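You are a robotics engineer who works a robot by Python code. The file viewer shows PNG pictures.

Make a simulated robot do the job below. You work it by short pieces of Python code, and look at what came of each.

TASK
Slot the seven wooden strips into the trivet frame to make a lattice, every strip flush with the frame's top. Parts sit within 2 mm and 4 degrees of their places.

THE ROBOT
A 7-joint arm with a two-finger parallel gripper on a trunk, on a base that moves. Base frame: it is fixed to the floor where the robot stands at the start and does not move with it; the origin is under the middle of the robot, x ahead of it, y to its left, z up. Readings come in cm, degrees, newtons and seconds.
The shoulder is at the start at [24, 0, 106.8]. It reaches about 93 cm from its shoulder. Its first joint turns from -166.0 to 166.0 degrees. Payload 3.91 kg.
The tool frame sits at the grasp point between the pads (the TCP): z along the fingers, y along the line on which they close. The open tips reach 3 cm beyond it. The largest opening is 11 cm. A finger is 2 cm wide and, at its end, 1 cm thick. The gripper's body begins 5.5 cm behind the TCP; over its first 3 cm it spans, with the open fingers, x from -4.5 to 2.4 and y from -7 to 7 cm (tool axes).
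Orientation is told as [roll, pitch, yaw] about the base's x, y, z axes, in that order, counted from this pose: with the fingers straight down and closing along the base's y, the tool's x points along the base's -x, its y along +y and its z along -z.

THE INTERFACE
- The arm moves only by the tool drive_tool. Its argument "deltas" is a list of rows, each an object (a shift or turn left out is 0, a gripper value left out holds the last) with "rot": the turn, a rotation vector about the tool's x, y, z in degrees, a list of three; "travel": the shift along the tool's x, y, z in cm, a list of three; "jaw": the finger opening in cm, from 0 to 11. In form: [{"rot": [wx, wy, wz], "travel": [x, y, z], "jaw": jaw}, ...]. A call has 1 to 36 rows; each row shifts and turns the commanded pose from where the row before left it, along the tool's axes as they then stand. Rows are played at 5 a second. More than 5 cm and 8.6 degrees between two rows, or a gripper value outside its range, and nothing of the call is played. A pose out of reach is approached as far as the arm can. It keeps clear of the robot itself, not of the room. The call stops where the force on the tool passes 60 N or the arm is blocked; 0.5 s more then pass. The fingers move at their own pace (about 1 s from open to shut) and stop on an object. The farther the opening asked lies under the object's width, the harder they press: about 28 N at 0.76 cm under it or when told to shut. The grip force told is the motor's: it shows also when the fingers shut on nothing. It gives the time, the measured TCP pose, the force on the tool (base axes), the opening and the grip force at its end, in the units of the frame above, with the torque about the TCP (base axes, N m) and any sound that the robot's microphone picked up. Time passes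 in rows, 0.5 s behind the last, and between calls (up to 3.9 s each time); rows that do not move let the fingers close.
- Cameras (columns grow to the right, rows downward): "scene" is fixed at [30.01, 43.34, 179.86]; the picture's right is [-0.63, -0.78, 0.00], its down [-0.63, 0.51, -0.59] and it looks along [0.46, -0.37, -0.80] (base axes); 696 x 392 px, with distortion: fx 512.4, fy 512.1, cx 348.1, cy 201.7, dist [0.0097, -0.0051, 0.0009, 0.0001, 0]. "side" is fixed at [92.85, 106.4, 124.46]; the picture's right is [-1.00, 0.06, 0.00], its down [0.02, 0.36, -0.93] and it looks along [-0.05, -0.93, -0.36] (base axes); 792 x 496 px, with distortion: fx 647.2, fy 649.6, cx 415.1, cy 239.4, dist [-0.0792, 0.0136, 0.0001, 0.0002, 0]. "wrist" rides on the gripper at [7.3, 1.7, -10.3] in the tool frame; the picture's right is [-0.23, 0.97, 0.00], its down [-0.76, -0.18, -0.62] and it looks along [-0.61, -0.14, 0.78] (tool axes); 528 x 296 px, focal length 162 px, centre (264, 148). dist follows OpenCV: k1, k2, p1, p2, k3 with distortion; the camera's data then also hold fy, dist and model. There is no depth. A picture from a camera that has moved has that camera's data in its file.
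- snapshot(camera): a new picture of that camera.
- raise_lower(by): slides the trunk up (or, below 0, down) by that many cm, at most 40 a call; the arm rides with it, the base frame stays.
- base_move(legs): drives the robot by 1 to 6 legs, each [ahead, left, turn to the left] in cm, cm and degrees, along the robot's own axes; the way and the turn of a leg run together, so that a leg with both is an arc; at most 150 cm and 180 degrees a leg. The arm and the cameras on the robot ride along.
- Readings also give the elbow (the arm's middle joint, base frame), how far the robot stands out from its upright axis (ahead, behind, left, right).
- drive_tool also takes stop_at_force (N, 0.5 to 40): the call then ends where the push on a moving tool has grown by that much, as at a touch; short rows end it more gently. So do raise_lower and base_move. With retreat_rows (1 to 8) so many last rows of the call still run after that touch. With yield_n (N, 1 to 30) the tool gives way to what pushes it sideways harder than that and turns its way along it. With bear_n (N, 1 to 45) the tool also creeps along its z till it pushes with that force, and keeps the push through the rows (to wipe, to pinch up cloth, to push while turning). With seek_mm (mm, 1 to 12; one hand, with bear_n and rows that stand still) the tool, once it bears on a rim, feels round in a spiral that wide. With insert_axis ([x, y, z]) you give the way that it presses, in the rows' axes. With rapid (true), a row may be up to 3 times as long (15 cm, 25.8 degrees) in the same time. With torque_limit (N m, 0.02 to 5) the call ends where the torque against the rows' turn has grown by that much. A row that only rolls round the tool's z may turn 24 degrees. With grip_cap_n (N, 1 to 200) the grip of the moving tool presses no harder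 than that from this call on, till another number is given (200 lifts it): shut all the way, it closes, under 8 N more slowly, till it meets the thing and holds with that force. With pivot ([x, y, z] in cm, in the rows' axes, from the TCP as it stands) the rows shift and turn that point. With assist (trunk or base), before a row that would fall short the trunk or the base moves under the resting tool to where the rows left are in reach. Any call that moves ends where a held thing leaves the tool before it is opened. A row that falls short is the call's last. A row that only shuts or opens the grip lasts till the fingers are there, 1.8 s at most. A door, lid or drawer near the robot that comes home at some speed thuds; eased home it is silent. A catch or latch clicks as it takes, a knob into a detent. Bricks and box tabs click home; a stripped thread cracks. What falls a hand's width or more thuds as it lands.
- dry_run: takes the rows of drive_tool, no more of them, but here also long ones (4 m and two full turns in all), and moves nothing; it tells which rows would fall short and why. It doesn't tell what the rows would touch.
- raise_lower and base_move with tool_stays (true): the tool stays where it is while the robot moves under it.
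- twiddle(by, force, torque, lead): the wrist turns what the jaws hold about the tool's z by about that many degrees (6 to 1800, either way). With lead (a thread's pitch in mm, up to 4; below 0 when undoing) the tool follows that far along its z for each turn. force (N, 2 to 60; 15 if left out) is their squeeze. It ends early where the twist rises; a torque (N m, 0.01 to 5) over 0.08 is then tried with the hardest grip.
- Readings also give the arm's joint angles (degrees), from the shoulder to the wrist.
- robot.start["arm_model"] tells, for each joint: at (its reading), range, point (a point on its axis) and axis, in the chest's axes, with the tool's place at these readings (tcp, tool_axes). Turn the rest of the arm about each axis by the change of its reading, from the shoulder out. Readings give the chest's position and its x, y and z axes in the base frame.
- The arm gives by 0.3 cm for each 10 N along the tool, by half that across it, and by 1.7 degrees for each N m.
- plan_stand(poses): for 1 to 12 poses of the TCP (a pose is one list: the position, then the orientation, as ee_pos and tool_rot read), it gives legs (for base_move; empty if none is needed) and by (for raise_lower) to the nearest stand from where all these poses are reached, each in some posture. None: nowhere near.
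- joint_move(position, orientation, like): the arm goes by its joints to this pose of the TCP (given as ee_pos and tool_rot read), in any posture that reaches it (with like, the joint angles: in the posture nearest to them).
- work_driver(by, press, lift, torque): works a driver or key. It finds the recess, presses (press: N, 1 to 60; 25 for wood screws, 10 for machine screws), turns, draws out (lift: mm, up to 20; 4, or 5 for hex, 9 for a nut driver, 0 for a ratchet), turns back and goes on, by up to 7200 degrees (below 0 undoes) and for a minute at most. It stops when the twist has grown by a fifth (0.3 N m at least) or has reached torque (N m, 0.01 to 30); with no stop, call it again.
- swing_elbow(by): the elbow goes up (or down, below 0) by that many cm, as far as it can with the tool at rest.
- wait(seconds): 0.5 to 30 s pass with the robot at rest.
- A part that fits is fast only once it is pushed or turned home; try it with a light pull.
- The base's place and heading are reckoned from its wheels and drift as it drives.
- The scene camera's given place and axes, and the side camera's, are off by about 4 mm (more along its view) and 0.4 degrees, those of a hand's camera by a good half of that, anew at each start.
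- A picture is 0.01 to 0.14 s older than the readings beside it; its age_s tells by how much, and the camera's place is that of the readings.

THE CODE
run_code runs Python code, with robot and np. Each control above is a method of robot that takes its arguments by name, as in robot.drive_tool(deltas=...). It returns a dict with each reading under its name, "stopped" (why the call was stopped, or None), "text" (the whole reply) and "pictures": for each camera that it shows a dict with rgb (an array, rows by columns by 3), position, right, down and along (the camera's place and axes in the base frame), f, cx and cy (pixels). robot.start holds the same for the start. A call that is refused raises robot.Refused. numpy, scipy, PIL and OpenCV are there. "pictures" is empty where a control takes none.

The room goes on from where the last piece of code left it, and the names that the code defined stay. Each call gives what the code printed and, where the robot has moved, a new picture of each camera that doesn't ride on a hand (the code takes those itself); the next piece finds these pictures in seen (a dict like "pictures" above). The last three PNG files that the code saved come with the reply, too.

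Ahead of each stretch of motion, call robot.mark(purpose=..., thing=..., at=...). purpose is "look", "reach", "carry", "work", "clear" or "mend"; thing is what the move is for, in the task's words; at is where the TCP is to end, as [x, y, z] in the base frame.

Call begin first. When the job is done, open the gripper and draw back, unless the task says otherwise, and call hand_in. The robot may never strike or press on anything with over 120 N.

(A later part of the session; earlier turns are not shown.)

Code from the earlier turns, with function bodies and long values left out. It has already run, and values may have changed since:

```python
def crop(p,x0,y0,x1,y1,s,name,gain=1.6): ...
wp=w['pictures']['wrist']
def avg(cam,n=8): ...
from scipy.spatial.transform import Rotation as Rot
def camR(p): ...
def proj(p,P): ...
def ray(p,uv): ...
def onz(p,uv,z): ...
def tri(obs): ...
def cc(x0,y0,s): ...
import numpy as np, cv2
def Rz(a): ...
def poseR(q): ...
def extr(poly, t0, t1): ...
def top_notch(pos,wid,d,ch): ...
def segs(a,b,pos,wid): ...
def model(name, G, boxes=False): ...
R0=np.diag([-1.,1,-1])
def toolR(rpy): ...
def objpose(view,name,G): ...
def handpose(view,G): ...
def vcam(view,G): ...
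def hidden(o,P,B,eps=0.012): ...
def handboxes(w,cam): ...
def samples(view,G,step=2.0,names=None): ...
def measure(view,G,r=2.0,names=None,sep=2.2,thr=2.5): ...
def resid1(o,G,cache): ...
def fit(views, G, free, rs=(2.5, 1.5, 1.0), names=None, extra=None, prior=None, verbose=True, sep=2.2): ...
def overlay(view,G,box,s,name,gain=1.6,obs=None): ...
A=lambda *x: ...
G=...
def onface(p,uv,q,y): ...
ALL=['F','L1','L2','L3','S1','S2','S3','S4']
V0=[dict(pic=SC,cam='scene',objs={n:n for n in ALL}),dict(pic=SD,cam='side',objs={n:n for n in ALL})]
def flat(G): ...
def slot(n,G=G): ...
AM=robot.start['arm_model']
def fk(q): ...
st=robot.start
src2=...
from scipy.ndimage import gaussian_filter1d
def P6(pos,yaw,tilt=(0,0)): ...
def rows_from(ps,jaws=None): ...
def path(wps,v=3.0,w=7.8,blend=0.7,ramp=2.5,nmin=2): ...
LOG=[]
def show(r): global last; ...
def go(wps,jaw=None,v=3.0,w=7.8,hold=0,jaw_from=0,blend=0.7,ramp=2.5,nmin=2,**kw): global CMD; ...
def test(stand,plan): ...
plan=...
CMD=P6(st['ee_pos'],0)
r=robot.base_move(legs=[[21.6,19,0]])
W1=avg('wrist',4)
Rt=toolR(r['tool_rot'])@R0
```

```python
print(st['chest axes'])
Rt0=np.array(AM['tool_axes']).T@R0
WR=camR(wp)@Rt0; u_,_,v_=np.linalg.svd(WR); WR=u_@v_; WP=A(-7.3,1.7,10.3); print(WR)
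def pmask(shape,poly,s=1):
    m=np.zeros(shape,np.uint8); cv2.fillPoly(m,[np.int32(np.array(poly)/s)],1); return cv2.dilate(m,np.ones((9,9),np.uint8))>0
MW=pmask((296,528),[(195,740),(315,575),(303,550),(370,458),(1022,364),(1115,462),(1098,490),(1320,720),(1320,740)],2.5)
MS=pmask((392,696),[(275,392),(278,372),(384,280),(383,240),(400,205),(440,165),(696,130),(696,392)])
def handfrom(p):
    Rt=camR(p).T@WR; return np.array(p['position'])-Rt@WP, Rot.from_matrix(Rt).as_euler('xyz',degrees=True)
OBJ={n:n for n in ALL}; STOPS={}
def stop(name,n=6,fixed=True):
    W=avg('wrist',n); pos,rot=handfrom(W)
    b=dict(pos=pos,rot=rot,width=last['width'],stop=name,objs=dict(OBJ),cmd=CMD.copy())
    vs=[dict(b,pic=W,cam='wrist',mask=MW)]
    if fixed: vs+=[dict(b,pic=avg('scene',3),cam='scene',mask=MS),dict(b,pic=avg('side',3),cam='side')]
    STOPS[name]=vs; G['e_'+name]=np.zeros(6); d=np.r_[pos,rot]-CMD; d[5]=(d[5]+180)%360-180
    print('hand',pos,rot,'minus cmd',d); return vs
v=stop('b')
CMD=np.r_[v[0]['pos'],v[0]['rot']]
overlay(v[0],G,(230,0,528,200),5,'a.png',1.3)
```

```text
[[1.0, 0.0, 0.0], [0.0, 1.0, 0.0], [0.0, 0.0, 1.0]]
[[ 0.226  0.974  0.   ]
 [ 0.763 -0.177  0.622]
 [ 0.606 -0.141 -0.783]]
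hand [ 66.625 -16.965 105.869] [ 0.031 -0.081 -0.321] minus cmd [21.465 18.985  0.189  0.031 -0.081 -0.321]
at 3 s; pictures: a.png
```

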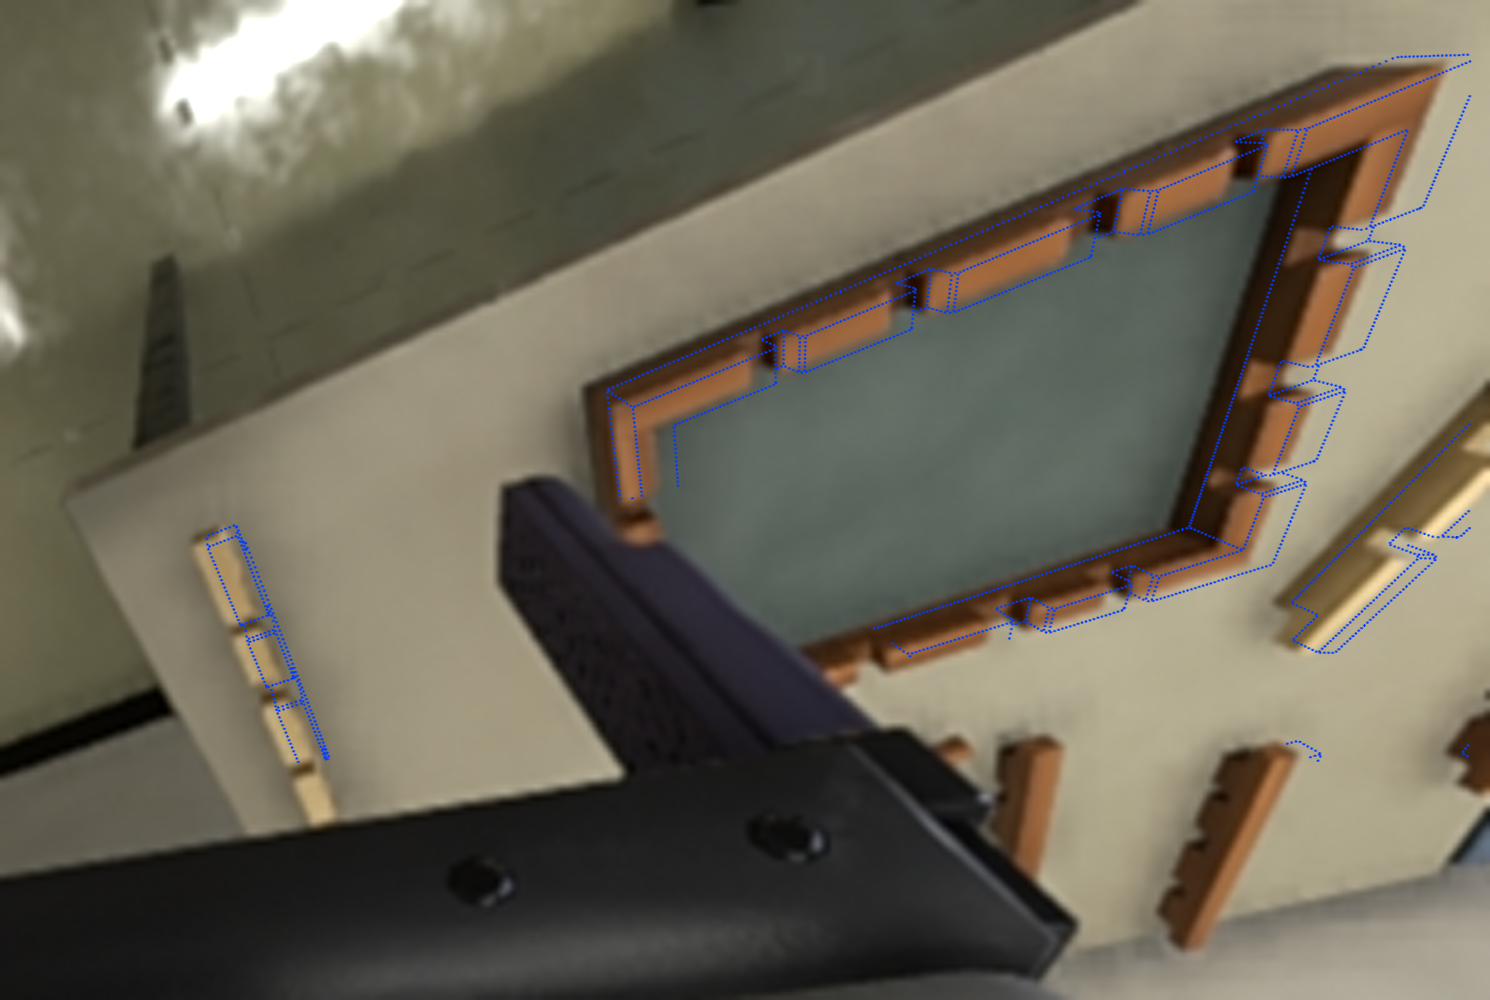

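```python
def handboxes(w,cam):
    B=[[-1.2,w/2-.1,-3.15,1.2,w/2+1.25,0],[-1.2,-w/2-1.25,-3.15,1.2,-w/2+.1,0],[-1.3,w/2-.1,-1,1.3,w/2+2.2,6],[-1.3,-w/2-2.2,-1,1.3,-w/2+.1,6]]
    if cam!='wrist': B+=[[-2.8,-7.6,5.1,5,7.6,12],[-10,-7.5,7.5,6,7.5,30]]
    return np.array(B)
for n in ALL: G[n][1]-=.7; G[n][2]-=.1
G['base'][1]-=.7; G['c_scene'][2]-=.1; G['c_side'][2]-=.1
fit([v[0]],G,{'e_b':[1,1,1,.5,.5,1]},rs=(4,3,2,1))
FREE={n:[1,1,1,0,0,3] for n in ALL}; FREE.update(c_scene=.4,c_side=.4,c_wrist=.22,base=[2,2,1],hb=.1,H=.1,L=.2,W=.1,c=.1,d=.1,sh=.1,tl=.2,ts=.2,us=.3,vs=.3)
ES=[.03,.03,.03,.05,.05,.05]
obs=fit(V0+[v[0]],G,dict(FREE,e_b=ES),rs=(1.5,1,1),extra=flat,sep=1.8)
overlay(v[0],G,(230,0,528,200),5,'a.png',1.3)
```

```text
n 564 med 0.187
e_b [ 0.002  0.082  0.379 -0.269 -0.056  0.038] +- [0.043 0.038 0.044 0.061 0.056 0.039]
n 3090 med 0.114
F [79.273 13.226 83.482  0.     0.    11.356] +- [0.201 0.2   0.197 0.    0.    0.197]
L1 [ 80.988  37.007  82.496   0.      0.    165.354] +- [0.238 0.234 0.199 0.    0.    0.206]
L2 [  86.936  -15.271   82.495    0.       0.    -170.569] +- [0.205 0.202 0.2   0.    0.    0.223]
L3 [109.95    1.18   82.493   0.      0.    -76.777] +- [0.23  0.236 0.2   0.    0.    0.215]
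S1 [  97.215   48.533   82.496    0.       0.    -171.742] +- [0.273 0.266 0.2   0.    0.    0.204]
S2 [ 109.706   39.127   82.49     0.       0.    -167.769] +- [0.269 0.267 0.2   0.    0.    0.209]
S3 [106.128  26.794  82.493   0.      0.     14.653] +- [0.244 0.244 0.199 0.    0.    0.217]
S4 [100.11   12.035  82.497   0.      0.    -64.839] +- [0.22  0.223 0.2   0.    0.    0.215]
c_scene [ 0.183  0.155 -0.253 -0.134 -0.289  0.037] +- [0.322 0.323 0.255 0.075 0.146 0.18 ]
c_side [-0.183 -0.164  0.15   0.155  0.079  0.079] +- [0.325 0.324 0.168 0.023 0.207 0.083]
c_wrist [-0.031 -0.023  0.156  0.008  0.113  0.108] +- [0.192 0.192 0.161 0.081 0.13  0.156]
base [-0.016 -0.219 -0.066] +- [0.418 0.434 0.288]
hb [0.988] +- [0.012]
H [2.343] +- [0.009]
L [18.741 24.741] +- [0.059 0.079]
W [1.384] +- [0.008]
c [0.007 0.024 0.044] +- [0.027 0.025 0.025]
d [1.139 1.209 1.132] +- [0.011 0.024 0.014]
sh [1.429] +- [0.014]
tl [1.116 1.432 0.835] +- [0.02  0.023 0.015]
ts [0.781 1.11  1.407 0.806] +- [0.016 0.012 0.016 0.01 ]
us [-4.38   0.611  4.88 ] +- [0.021 0.016 0.023]
vs [-6.85  -2.192  3.375  7.552] +- [0.034 0.026 0.023 0.033]
e_b [-0.001 -0.     0.003 -0.007  0.002  0.001] +- [0.03  0.03  0.03  0.049 0.049 0.05 ]
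at 3 s; pictures: a.png
```

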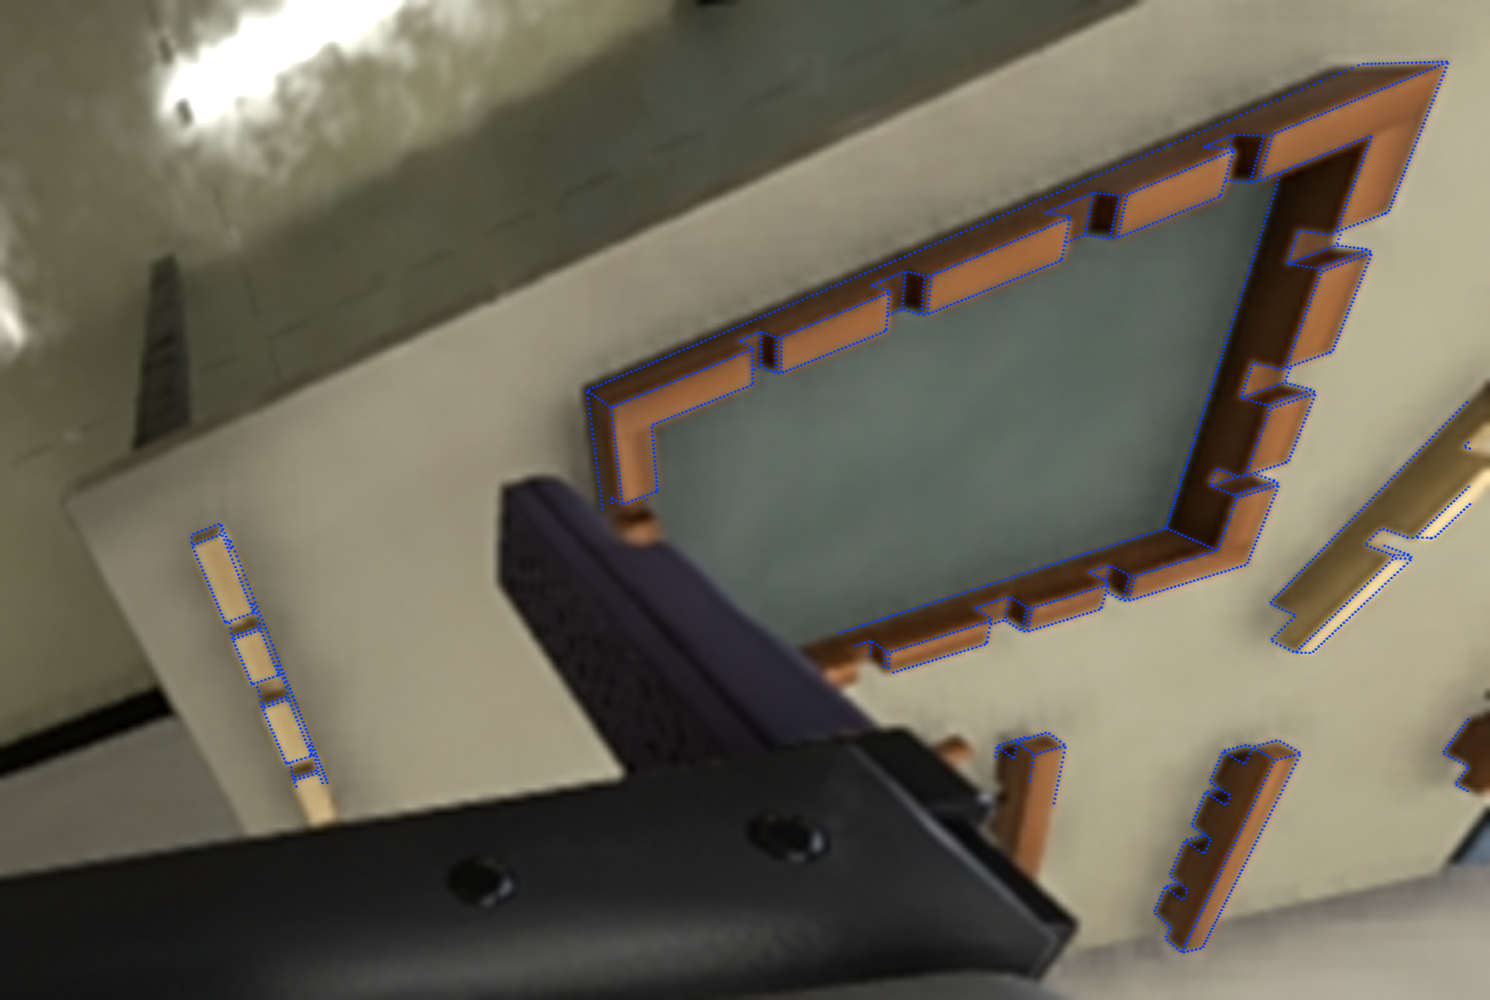

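```python
def near(a,ref): return a+180*np.round((ref-a)/180)
def grasp_pose(n,yaw,dz=1.2):
    s=0.5 if n[0]=='L' else -1.95
    return P6(G[n][:3]+poseR(G[n])@A(s,0,dz),near(G[n][5],yaw))
def UP(z): return A(0,0,z,0,0,0)
def mark(p,t,at): robot.mark(purpose=p,thing=t,at=[round(float(x),2) for x in at[:3]])
g=grasp_pose('L2',9.5)
mark('reach','thick long wooden strip',g)
r=go([g+UP(7),g+UP(3.5)],jaw=3.4)
v=stop('L2a')
overlay(v[0],G,(100,0,528,200),3.6,'a.png',1.2)
```

```text
cmd [ 86.442 -15.353  87.195   0.      0.      9.431] rows 13 stopped: None
t: 6.0 | ee_pos: [86.47, -15.17, 87.06] | tool_rot: [0.2, 0.3, 9.4] | force: [0.7, -0.1, 0.1] | moment: [-0.03, 0.02, 0.01] | width: 3.4 | gripper_force: 0.0 | joint angles: [87.8, 92.3, -91.2, 95.8, 92.4, -88.8, -1.6] | elbow: [50.55, -16.63, 108.7] | joints allow a turn about the tool's z of: [170.0, -170.0] | robot x, y, heading: [21.88, 19.46, -0.3] | chest position: [35.7, 19.11, 106.84]
hand [ 86.461 -15.233  87.091] [0.167 0.188 9.384] minus cmd [ 0.019  0.12  -0.104  0.167  0.188 -0.047]
at 6 s; pictures: scene, side, a.png
```

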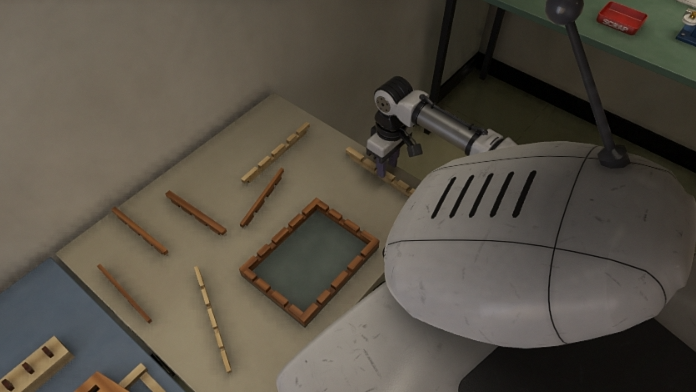

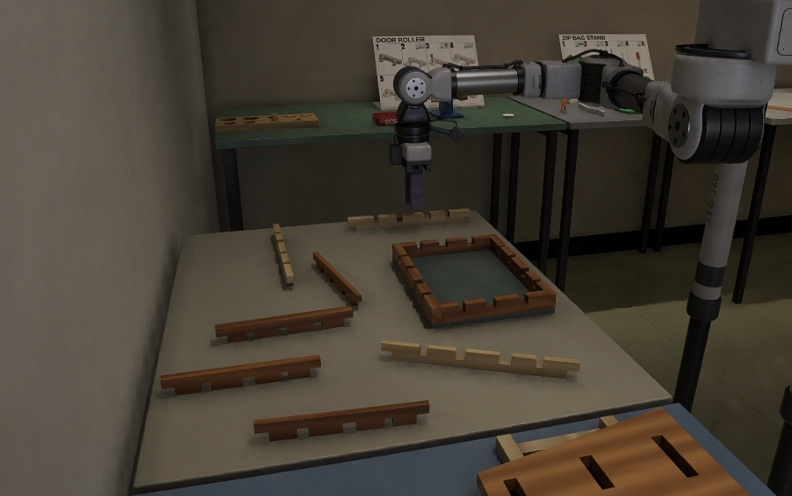

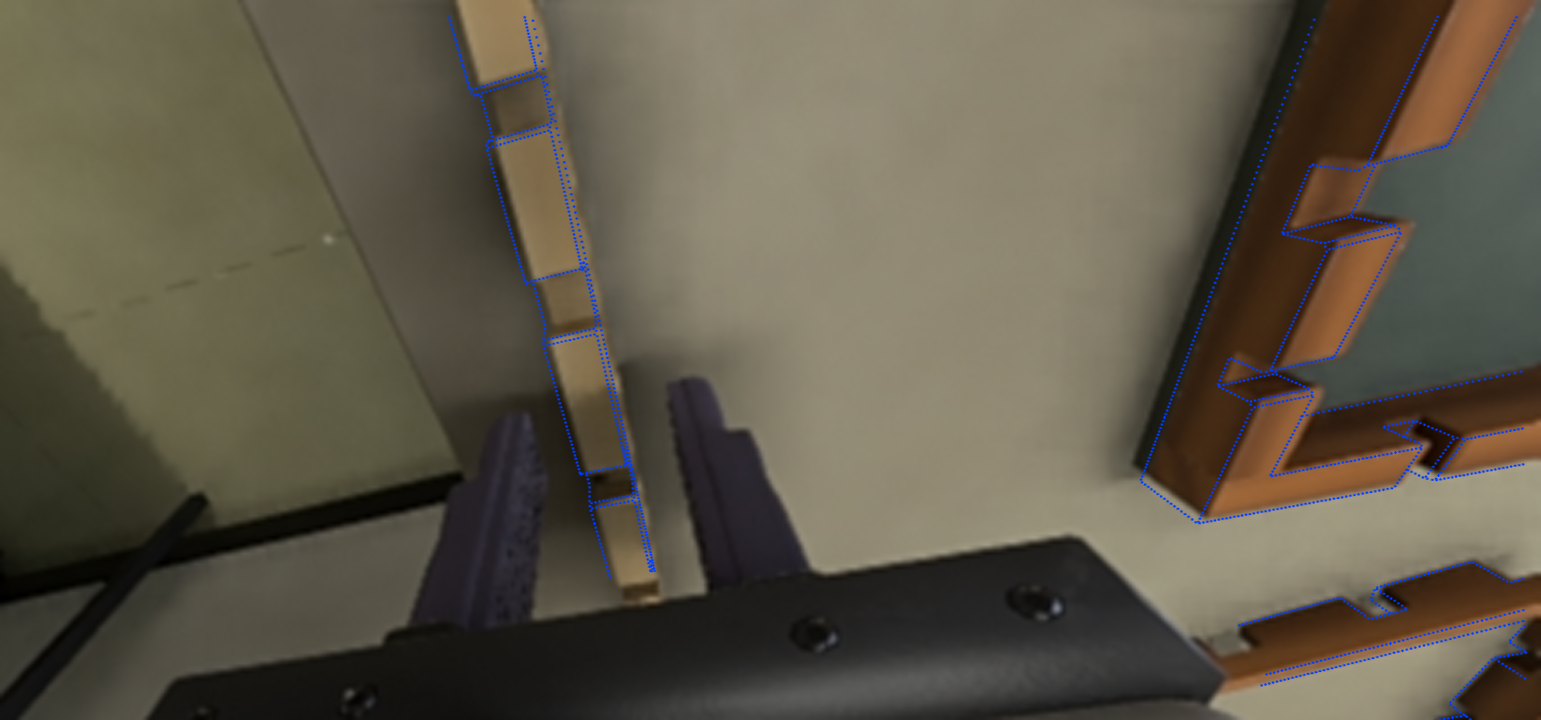

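```python
fit([v[0]],G,{'e_L2a':[1,1,1,.5,.5,1]},rs=(4,3,2,1))
WV=[STOPS['b'][0],v[0]]
def bundle(more={},verbose=True):
    fr=dict(FREE); fr.update({'e_'+w['stop']:ES for w in WV}); fr.update(more)
    return fit(V0+WV,G,fr,rs=(1.5,1,1),extra=flat,sep=1.8,verbose=verbose)
obs=bundle()
overlay(v[0],G,(200,0,528,200),4.7,'a.png',1.2)
```

```text
n 639 med 0.189
e_L2a [ 0.093 -0.226 -0.026  0.221  0.066  0.014] +- [0.012 0.008 0.019 0.055 0.057 0.022]
n 3764 med 0.129
F [79.004 13.327 83.394  0.     0.    11.613] +- [0.161 0.168 0.167 0.    0.    0.144]
L1 [ 80.622  37.161  82.411   0.      0.    165.615] +- [0.165 0.174 0.168 0.    0.    0.155]
L2 [  86.832  -15.181   82.409    0.       0.    -170.406] +- [0.187 0.178 0.169 0.    0.    0.152]
L3 [109.785   1.389  82.405   0.      0.    -76.505] +- [0.182 0.19  0.169 0.    0.    0.17 ]
S1 [  96.799   48.777   82.41     0.       0.    -171.482] +- [0.179 0.182 0.168 0.    0.    0.153]
S2 [ 109.349   39.417   82.404    0.       0.    -167.505] +- [0.179 0.186 0.168 0.    0.    0.158]
S3 [105.822  27.04   82.403   0.      0.     14.866] +- [0.172 0.179 0.169 0.    0.    0.164]
S4 [ 99.883  12.212  82.41    0.      0.    -64.577] +- [0.169 0.175 0.168 0.    0.    0.166]
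c_scene [ 0.155  0.143 -0.185 -0.143 -0.308  0.062] +- [0.313 0.315 0.225 0.069 0.143 0.179]
c_side [-0.169 -0.143  0.078  0.135  0.105  0.079] +- [0.316 0.315 0.166 0.022 0.206 0.083]
c_wrist [-0.115 -0.183  0.073 -0.058 -0.172  0.245] +- [0.184 0.175 0.159 0.059 0.09  0.119]
base [-0.331 -0.009  0.185] +- [0.399 0.359 0.257]
hb [0.987] +- [0.01]
H [2.34] +- [0.006]
L [18.766 24.791] +- [0.036 0.049]
W [1.395] +- [0.006]
c [0.034 0.028 0.042] +- [0.015 0.025 0.023]
d [1.173 1.218 1.136] +- [0.008 0.024 0.013]
sh [1.438] +- [0.014]
tl [1.123 1.433 0.829] +- [0.019 0.016 0.013]
ts [0.792 1.111 1.399 0.806] +- [0.013 0.012 0.014 0.01 ]
us [-4.382  0.604  4.914] +- [0.017 0.009 0.014]
vs [-6.846 -2.243  3.393  7.568] +- [0.02  0.028 0.02  0.025]
e_b [-0.012  0.023 -0.006 -0.033  0.046  0.031] +- [0.027 0.028 0.027 0.043 0.041 0.039]
e_L2a [ 0.014 -0.024  0.007  0.042 -0.037 -0.015] +- [0.027 0.028 0.027 0.041 0.043 0.04 ]
at 6 s; pictures: a.png
```

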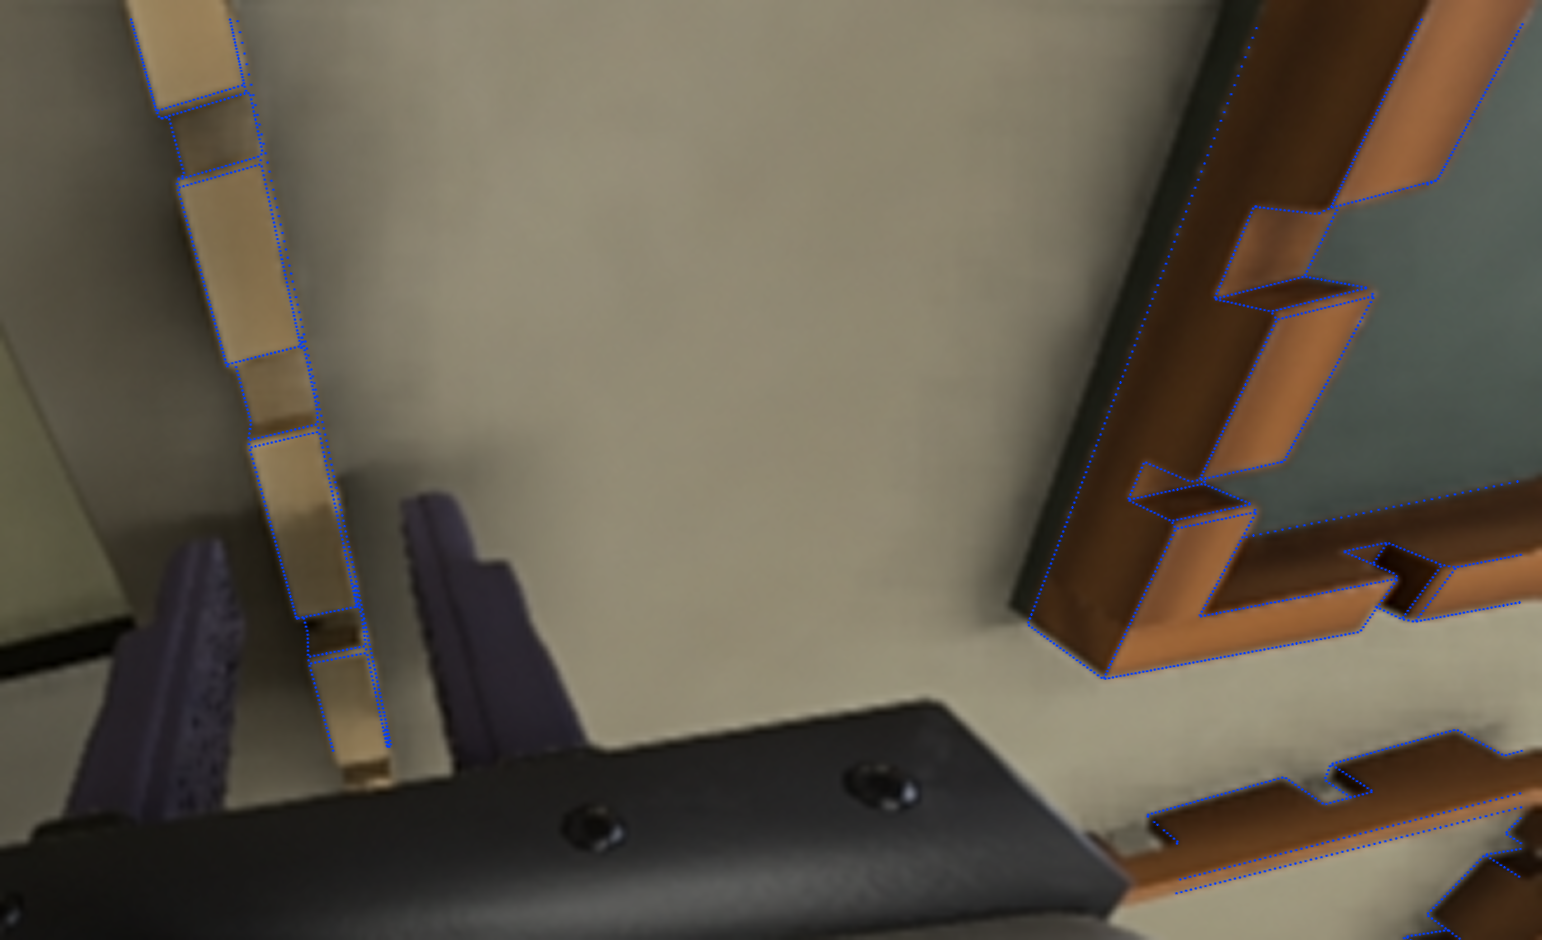

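```python
def sync(v):
    global CMD
    y=CMD[5]; CMD=np.r_[v['pos'],v['rot']]; CMD[5]+=360*np.round((y-CMD[5])/360)
def grip(j,**kw):
    r=robot.drive_tool(deltas=[dict(jaw=j)],**kw); show(r); return r
sync(v[0]); g=grasp_pose('L2',9.5,1.25)
mark('reach','thick long wooden strip',g)
r=go([g],v=1.5)
if abs(r['force'][2])<4: grip(0)
v=stop('L2b')
overlay(v[0],G,(180,0,380,200),6,'a.png',1.3)
overlay(v[2],G,(335,170,485,240),9,'b.png',2)
```

```text
cmd [ 86.339 -15.264  83.659   0.      0.      9.594] rows 5 stopped: None
t: 7.3 | ee_pos: [86.43, -15.21, 83.73] | tool_rot: [-0.1, -0.2, 9.9] | force: [0.1, -0.7, 0.0] | moment: [-0.02, 0.0, 0.02] | width: 3.4 | gripper_force: 0.1 | joint angles: [88.2, 89.5, -93.4, 96.4, 89.0, -86.5, -1.8] | elbow: [50.0, -16.91, 106.55] | joints allow a turn about the tool's z of: [170.0, -170.0] | robot x, y, heading: [21.88, 19.46, -0.3] | chest position: [35.7, 19.11, 106.84]
t: 8.1 | ee_pos: [86.42, -15.21, 83.74] | tool_rot: [-0.2, -0.2, 9.9] | force: [-0.6, -0.1, -0.1] | mean force: [0.02, -0.14, 0.25] | moment: [-0.01, 0.0, -0.01] | width: 1.31 | gripper_force: 28.2 | joint angles: [88.2, 89.5, -93.4, 96.4, 89.0, -86.5, -1.8] | elbow: [50.0, -16.91, 106.55] | joints allow a turn about the tool's z of: [170.0, -170.0] | robot x, y, heading: [21.88, 19.46, -0.3] | chest position: [35.7, 19.12, 106.84]
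hand [ 86.442 -15.321  83.823] [-0.098 -0.315  9.797] minus cmd [ 0.103 -0.056  0.164 -0.098 -0.315  0.203]
at 8 s; pictures: scene, side, a.png, b.png
```

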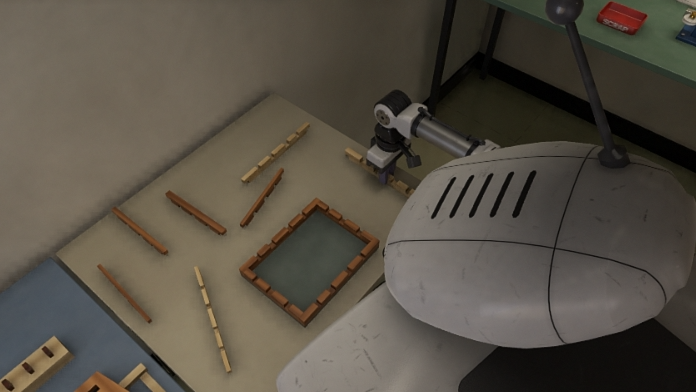

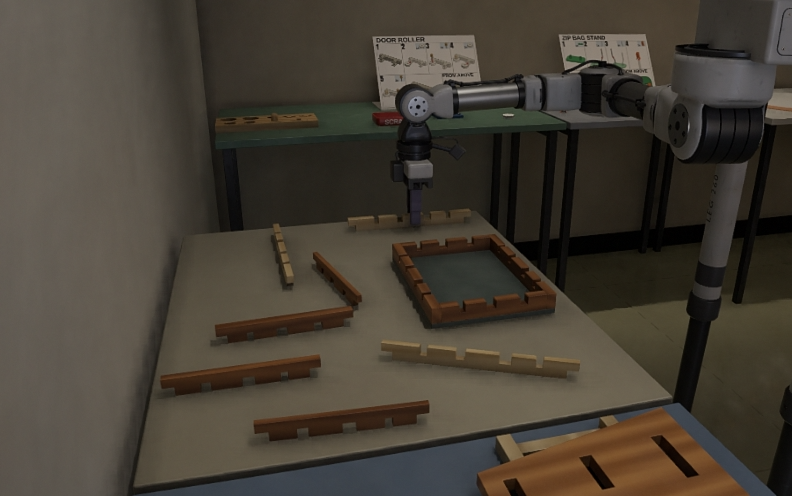

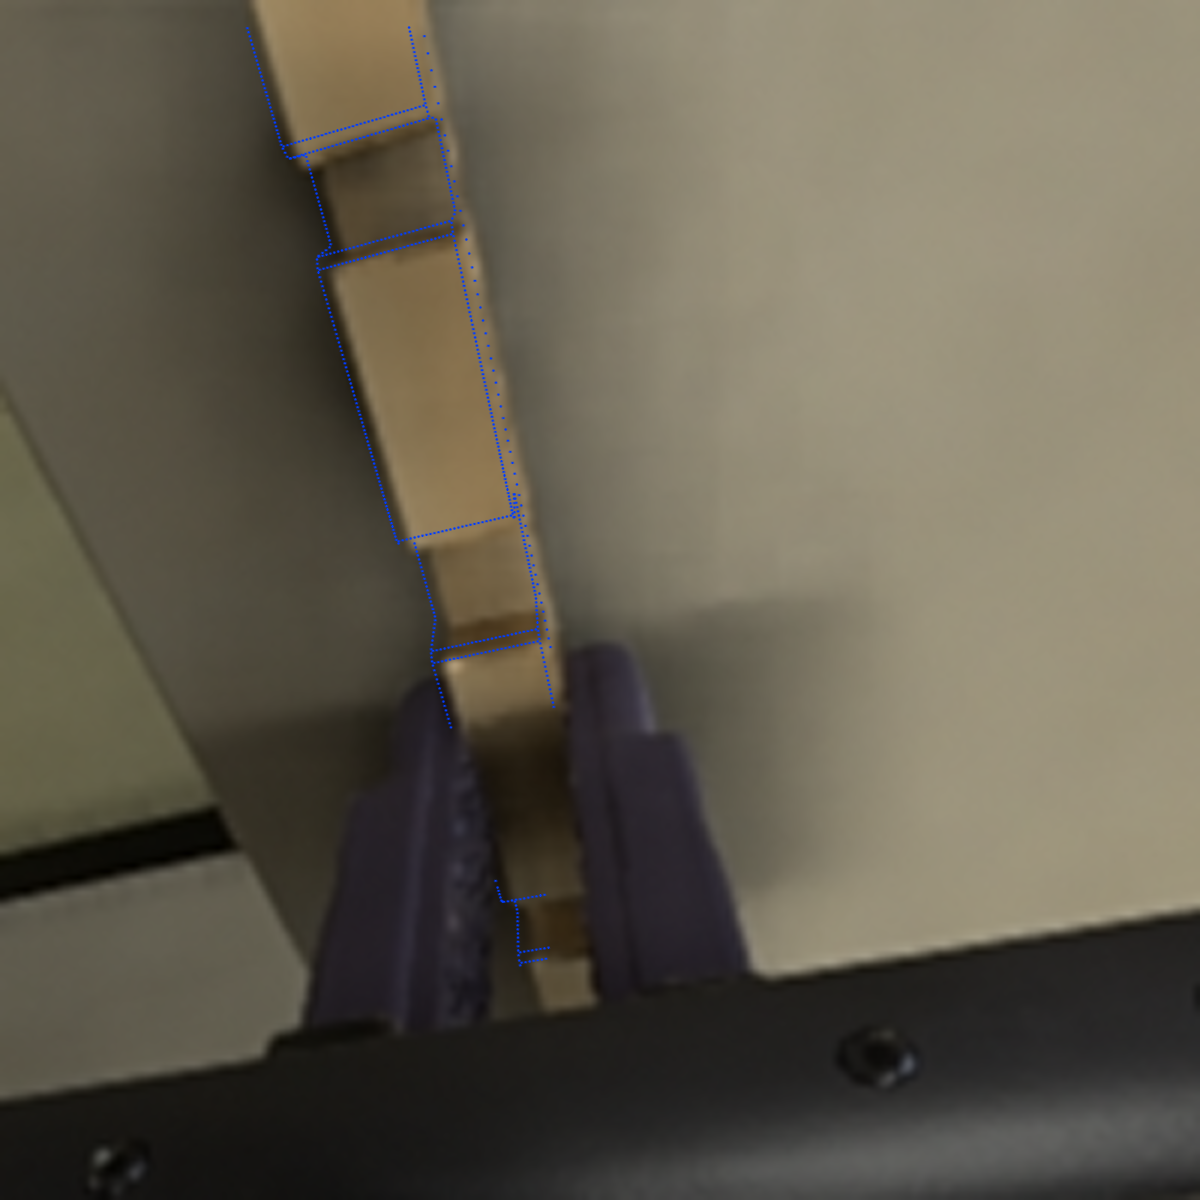

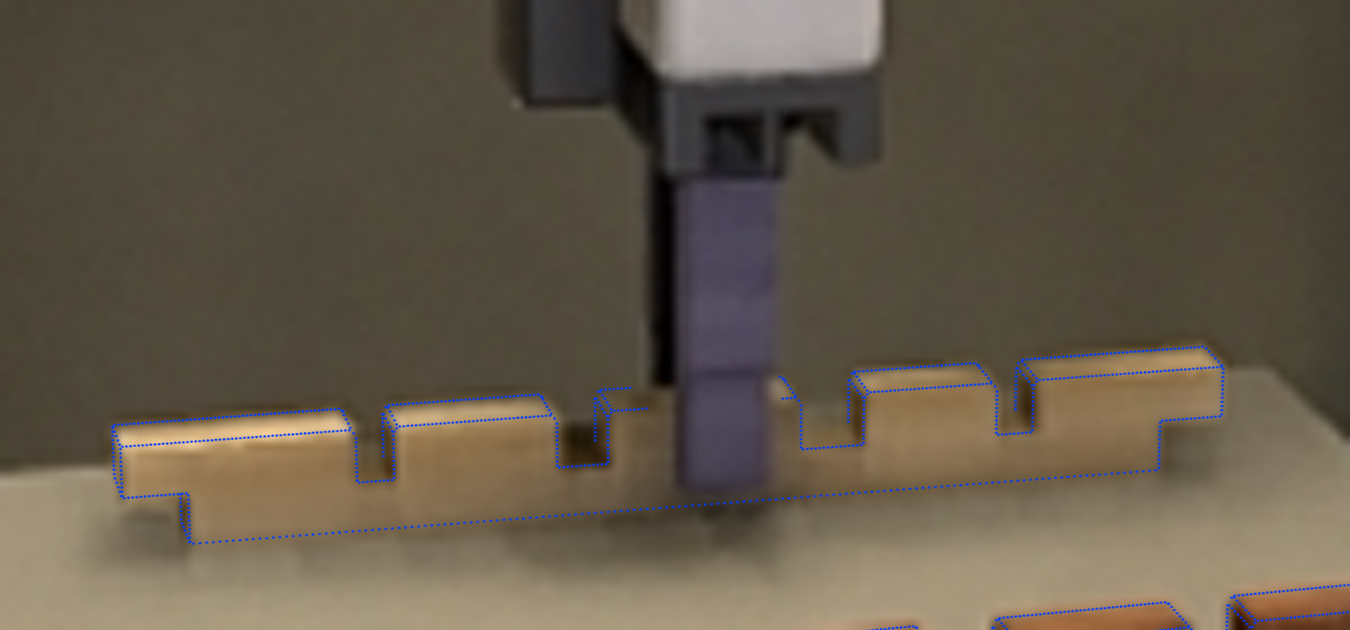

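```python
ES=[.07,.07,.07,.13,.13,.13]
def take(n,vs):
    Rt,tt=handpose(vs[0],G); q=G[n]
    G['h_'+n]=np.r_[(q[:3]-tt)@Rt,Rot.from_matrix(Rt.T@poseR(q)).as_euler('xyz',degrees=True)]
    h=G['h_'+n]; h[1]=0;h[3]=0;h[5]=near(0,h[5]); OBJ[n]='h_'+n
    for w in vs: w['objs']=dict(OBJ)
    print('in hand',h)
take('L2',v)
fit([v[0]],G,{'e_L2b':[1,1,1,.5,.5,1],'h_L2':[.3,.3,.3,0,.1,.5]},rs=(4,3,2,1))
WV+=[v[0],v[2]]
def bundle(more={},verbose=True,rs=(1.5,1,1),prior={}):
    fr=dict(FREE); fr.update({'e_'+w['stop']:ES for w in WV}); pr=dict(prior)
    for k in {k for w in WV for k in w['objs'].values() if k.startswith('h_')}:
        fr[k]=[.5,.02,.5,.1,1,.1]; h=G[k].copy(); h[1]=0;h[3]=0;h[5]=near(0,h[5]); pr[k]=h
    fr.update(more)
    return fit(V0+WV,G,fr,rs=rs,extra=flat,sep=1.8,verbose=verbose,prior=pr)
obs=bundle()
overlay(v[0],G,(200,0,528,200),4.7,'a.png',1.2)
```

```text
in hand [  0.401   0.     -1.417   0.     -0.316 180.   ]
n 558 med 0.197
e_L2b [-0.155  0.134 -0.085  0.072  0.094 -0.067] +- [0.014 0.033 0.029 0.07  0.077 0.033]
h_L2 [  0.395   0.308  -0.971   0.     -0.319 180.053] +- [0.005 0.011 0.045 0.    0.099 0.081]
n 5932 med 0.129
F [79.114 13.045 83.31   0.     0.    11.689] +- [0.169 0.085 0.164 0.    0.    0.127]
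L1 [ 80.699  36.918  82.316   0.      0.    165.691] +- [0.183 0.134 0.165 0.    0.    0.136]
L2 [  86.974  -15.519   82.311    0.       0.    -170.398] +- [0.174 0.057 0.165 0.    0.    0.138]
L3 [109.996   1.089  82.309   0.      0.    -76.435] +- [0.182 0.105 0.165 0.    0.    0.147]
S1 [  96.919   48.572   82.311    0.       0.    -171.433] +- [0.198 0.161 0.165 0.    0.    0.133]
S2 [ 109.517   39.204   82.306    0.       0.    -167.468] +- [0.197 0.151 0.165 0.    0.    0.137]
S3 [105.996  26.796  82.304   0.      0.     14.918] +- [0.185 0.126 0.165 0.    0.    0.143]
S4 [100.058  11.927  82.318   0.      0.    -64.515] +- [0.175 0.096 0.165 0.    0.    0.142]
c_scene [ 0.05   0.05  -0.172 -0.196 -0.271  0.047] +- [0.315 0.316 0.232 0.064 0.14  0.178]
c_side [-0.063 -0.056  0.139  0.161  0.118  0.086] +- [0.317 0.317 0.159 0.019 0.205 0.082]
c_wrist [-0.102 -0.46   0.052 -0.011 -0.089  0.303] +- [0.172 0.029 0.153 0.081 0.09  0.1  ]
base [-0.314 -0.151  0.232] +- [0.403 0.364 0.249]
hb [0.999] +- [0.009]
H [2.355] +- [0.006]
L [18.813 24.845] +- [0.043 0.058]
W [1.402] +- [0.005]
c [0.038 0.012 0.051] +- [0.011 0.01  0.016]
d [1.189 1.219 1.142] +- [0.006 0.017 0.009]
sh [1.433] +- [0.01]
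tl [1.118 1.438 0.831] +- [0.015 0.01  0.01 ]
ts [0.785 1.11  1.399 0.805] +- [0.01  0.01  0.011 0.007]
us [-4.399  0.605  4.935] +- [0.015 0.008 0.013]
vs [-6.864 -2.289  3.398  7.566] +- [0.021 0.023 0.016 0.023]
e_b [ 0.018  0.042  0.045 -0.035  0.02   0.042] +- [0.053 0.053 0.053 0.083 0.081 0.076]
e_L2a [ 0.073 -0.059 -0.008  0.066 -0.062  0.001] +- [0.044 0.045 0.045 0.081 0.083 0.076]
e_L2b [-0.096  0.028 -0.032 -0.029  0.058  0.018] +- [0.044 0.047 0.048 0.083 0.086 0.078]
h_L2 [  0.406   0.005  -0.956  -0.005  -0.365 179.962] +- [0.172 0.02  0.161 0.098 0.151 0.089]
at 8 s; pictures: a.png
```

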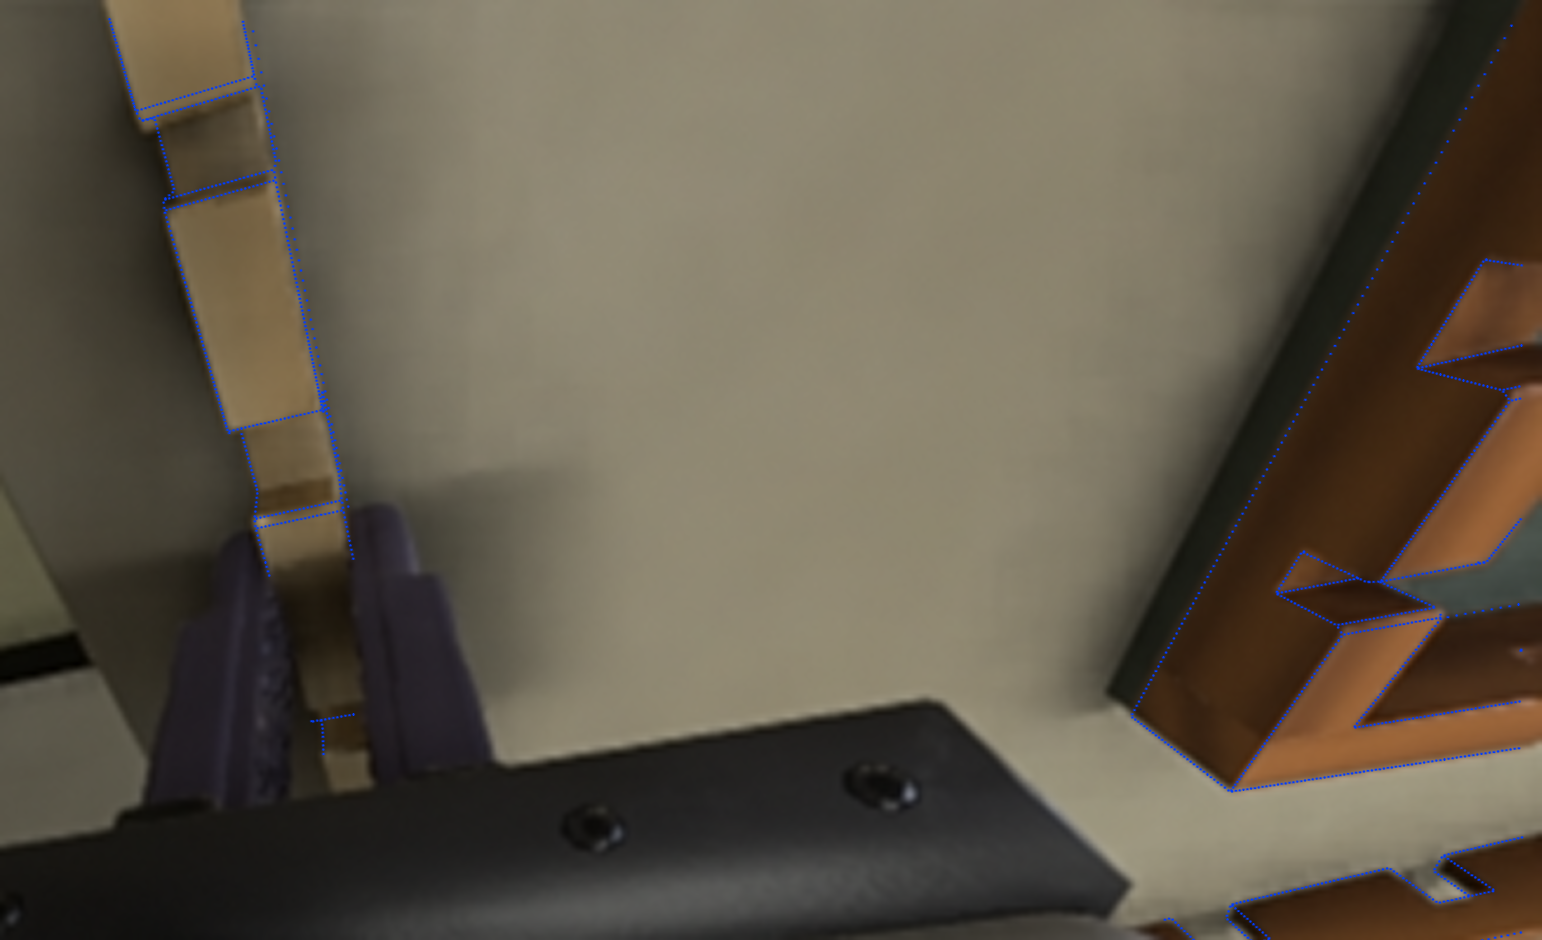

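```python
v[0]['pic']['rgb']=avg('wrist',16)['rgb']
crop(v[0]['pic'],205,0,300,125,10,'a.png',1.5)
crop(v[0]['pic'],425,40,528,175,9,'b.png',1.8)
```

```text
at 8 s; pictures: a.png, b.png
```

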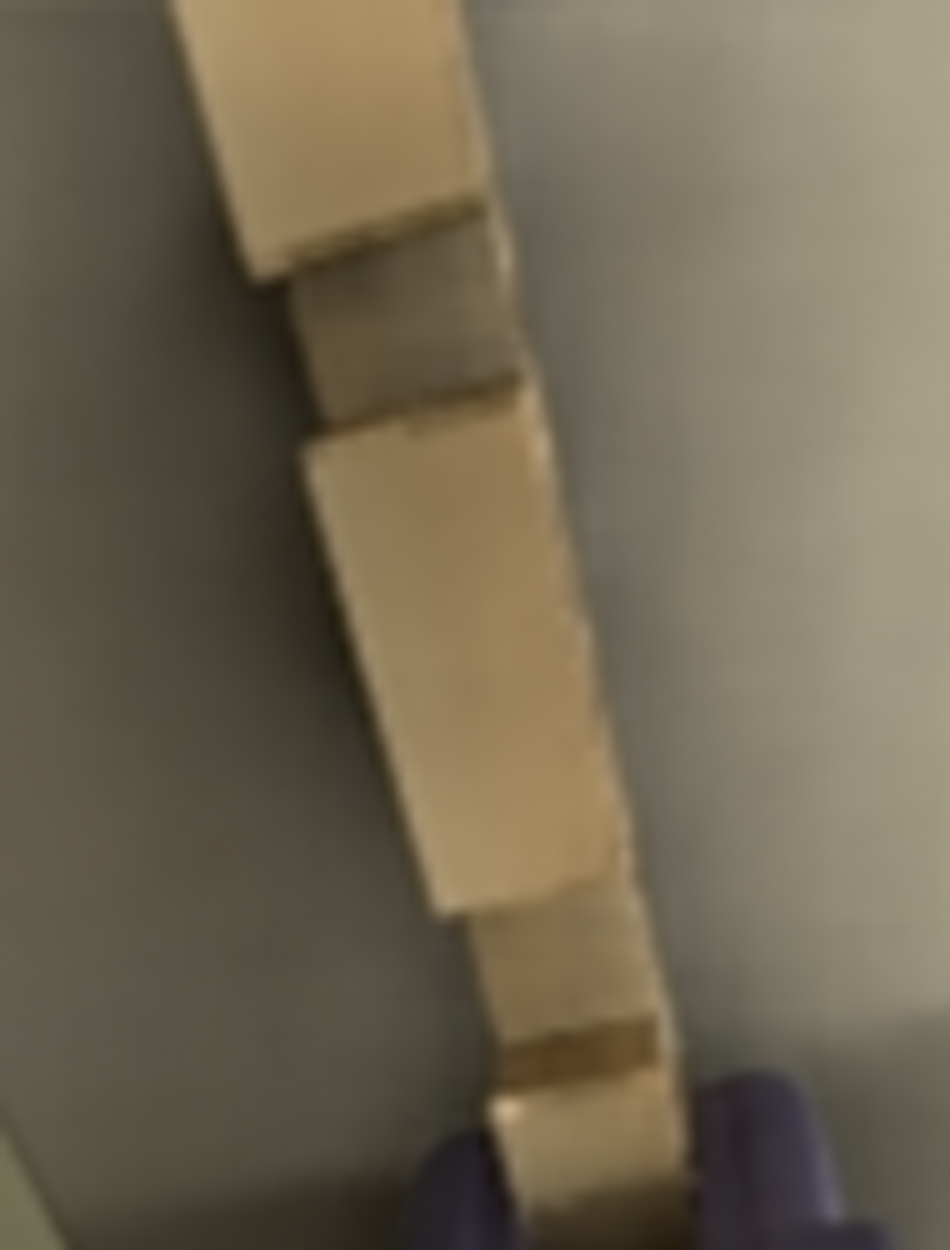

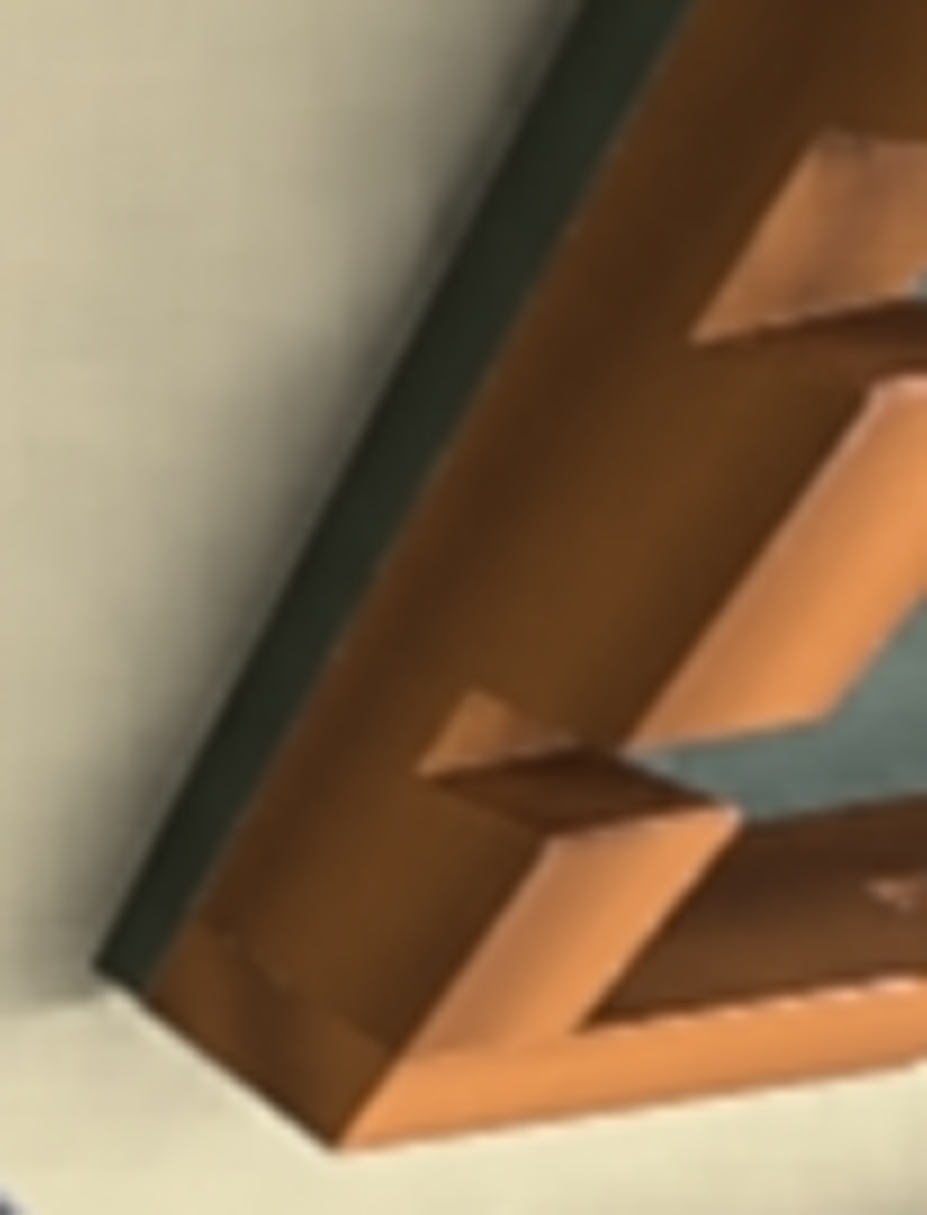

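```python
def top_notch(pos,wid,d,ch):
    P=[]
    for p,w in zip(pos,wid): P+=[(p-w/2,0),(p-w/2,-d),(p+w/2,-d),(p+w/2,0)]
    return P
G['ch']=A(0,0)
GR={'h_L2':v[0]}
def flat(G):
    zt=G['F'][2]-G['hb'][0]
    r=[(G[n][2]-zt)/0.01 for n in ALL[1:]]
    for k,w in GR.items():
        if any(w is x for x in WV):
            R,t=objpose(w,k[2:4],G); r+=[(t[2]-zt)/0.015,R[2,0]/0.001]
    return np.array(r)
G['h_L2'][2]=-1.42; G['c_wrist'][1]=-.36
for n in ALL: G[n][1]+=.1
G['base'][1]+=.1
obs=bundle(rs=(2,1.5,1,1,1))
overlay(v[0],G,(200,0,528,200),4.7,'a.png',1.2)
overlay(v[0],G,(205,0,300,125),9,'b.png',1.4,obs)
overlay(V0[1],G,(380,225,570,335),8,'c.png',2.2,obs)
```

```text
n 6158 med 0.139
F [79.144 13.03  83.333  0.     0.    11.562] +- [0.168 0.084 0.163 0.    0.    0.124]
L1 [ 80.773  36.871  82.348   0.      0.    165.6  ] +- [0.182 0.132 0.164 0.    0.    0.132]
L2 [  86.941  -15.488   82.342    0.       0.    -170.482] +- [0.173 0.056 0.165 0.    0.    0.136]
L3 [109.937   1.109  82.344   0.      0.    -76.567] +- [0.181 0.1   0.165 0.    0.    0.146]
S1 [  97.      48.481   82.347    0.       0.    -171.548] +- [0.197 0.159 0.165 0.    0.    0.13 ]
S2 [ 109.558   39.101   82.34     0.       0.    -167.579] +- [0.196 0.149 0.165 0.    0.    0.134]
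S3 [106.016  26.724  82.339   0.      0.     14.809] +- [0.184 0.124 0.165 0.    0.    0.14 ]
S4 [100.053  11.883  82.348   0.      0.    -64.635] +- [0.174 0.094 0.164 0.    0.    0.14 ]
c_scene [ 0.078  0.064 -0.244 -0.165 -0.257  0.045] +- [0.314 0.316 0.23  0.061 0.14  0.178]
c_side [-0.087 -0.075  0.132  0.171  0.081  0.092] +- [0.317 0.316 0.159 0.018 0.204 0.081]
c_wrist [-0.079 -0.424  0.027 -0.053 -0.088  0.208] +- [0.172 0.029 0.153 0.08  0.089 0.097]
base [-0.215 -0.274  0.124] +- [0.402 0.362 0.248]
hb [0.988] +- [0.008]
H [2.35] +- [0.006]
L [18.798 24.81 ] +- [0.042 0.057]
W [1.4] +- [0.005]
c [0.046 0.136 0.027] +- [0.01  0.01  0.016]
d [1.177 1.21  1.139] +- [0.006 0.014 0.009]
sh [1.435] +- [0.01]
tl [1.135 1.481 0.846] +- [0.015 0.008 0.01 ]
ts [0.779 1.107 1.391 0.809] +- [0.01  0.009 0.01  0.007]
us [-4.401  0.603  4.892] +- [0.014 0.007 0.013]
vs [-6.916 -2.213  3.411  7.581] +- [0.021 0.018 0.015 0.022]
e_b [-0.001  0.041  0.054 -0.089 -0.013  0.01 ] +- [0.052 0.052 0.053 0.082 0.081 0.076]
e_L2a [ 0.073 -0.092  0.012  0.061 -0.038  0.023] +- [0.044 0.044 0.044 0.08  0.082 0.076]
e_L2b [-0.073  0.057 -0.064  0.034  0.085  0.023] +- [0.044 0.046 0.047 0.081 0.085 0.077]
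h_L2 [  0.498   0.004  -1.404   0.001  -0.258 179.976] +- [0.172 0.02  0.159 0.098 0.095 0.089]
at 8 s; pictures: a.png, b.png, c.png
```

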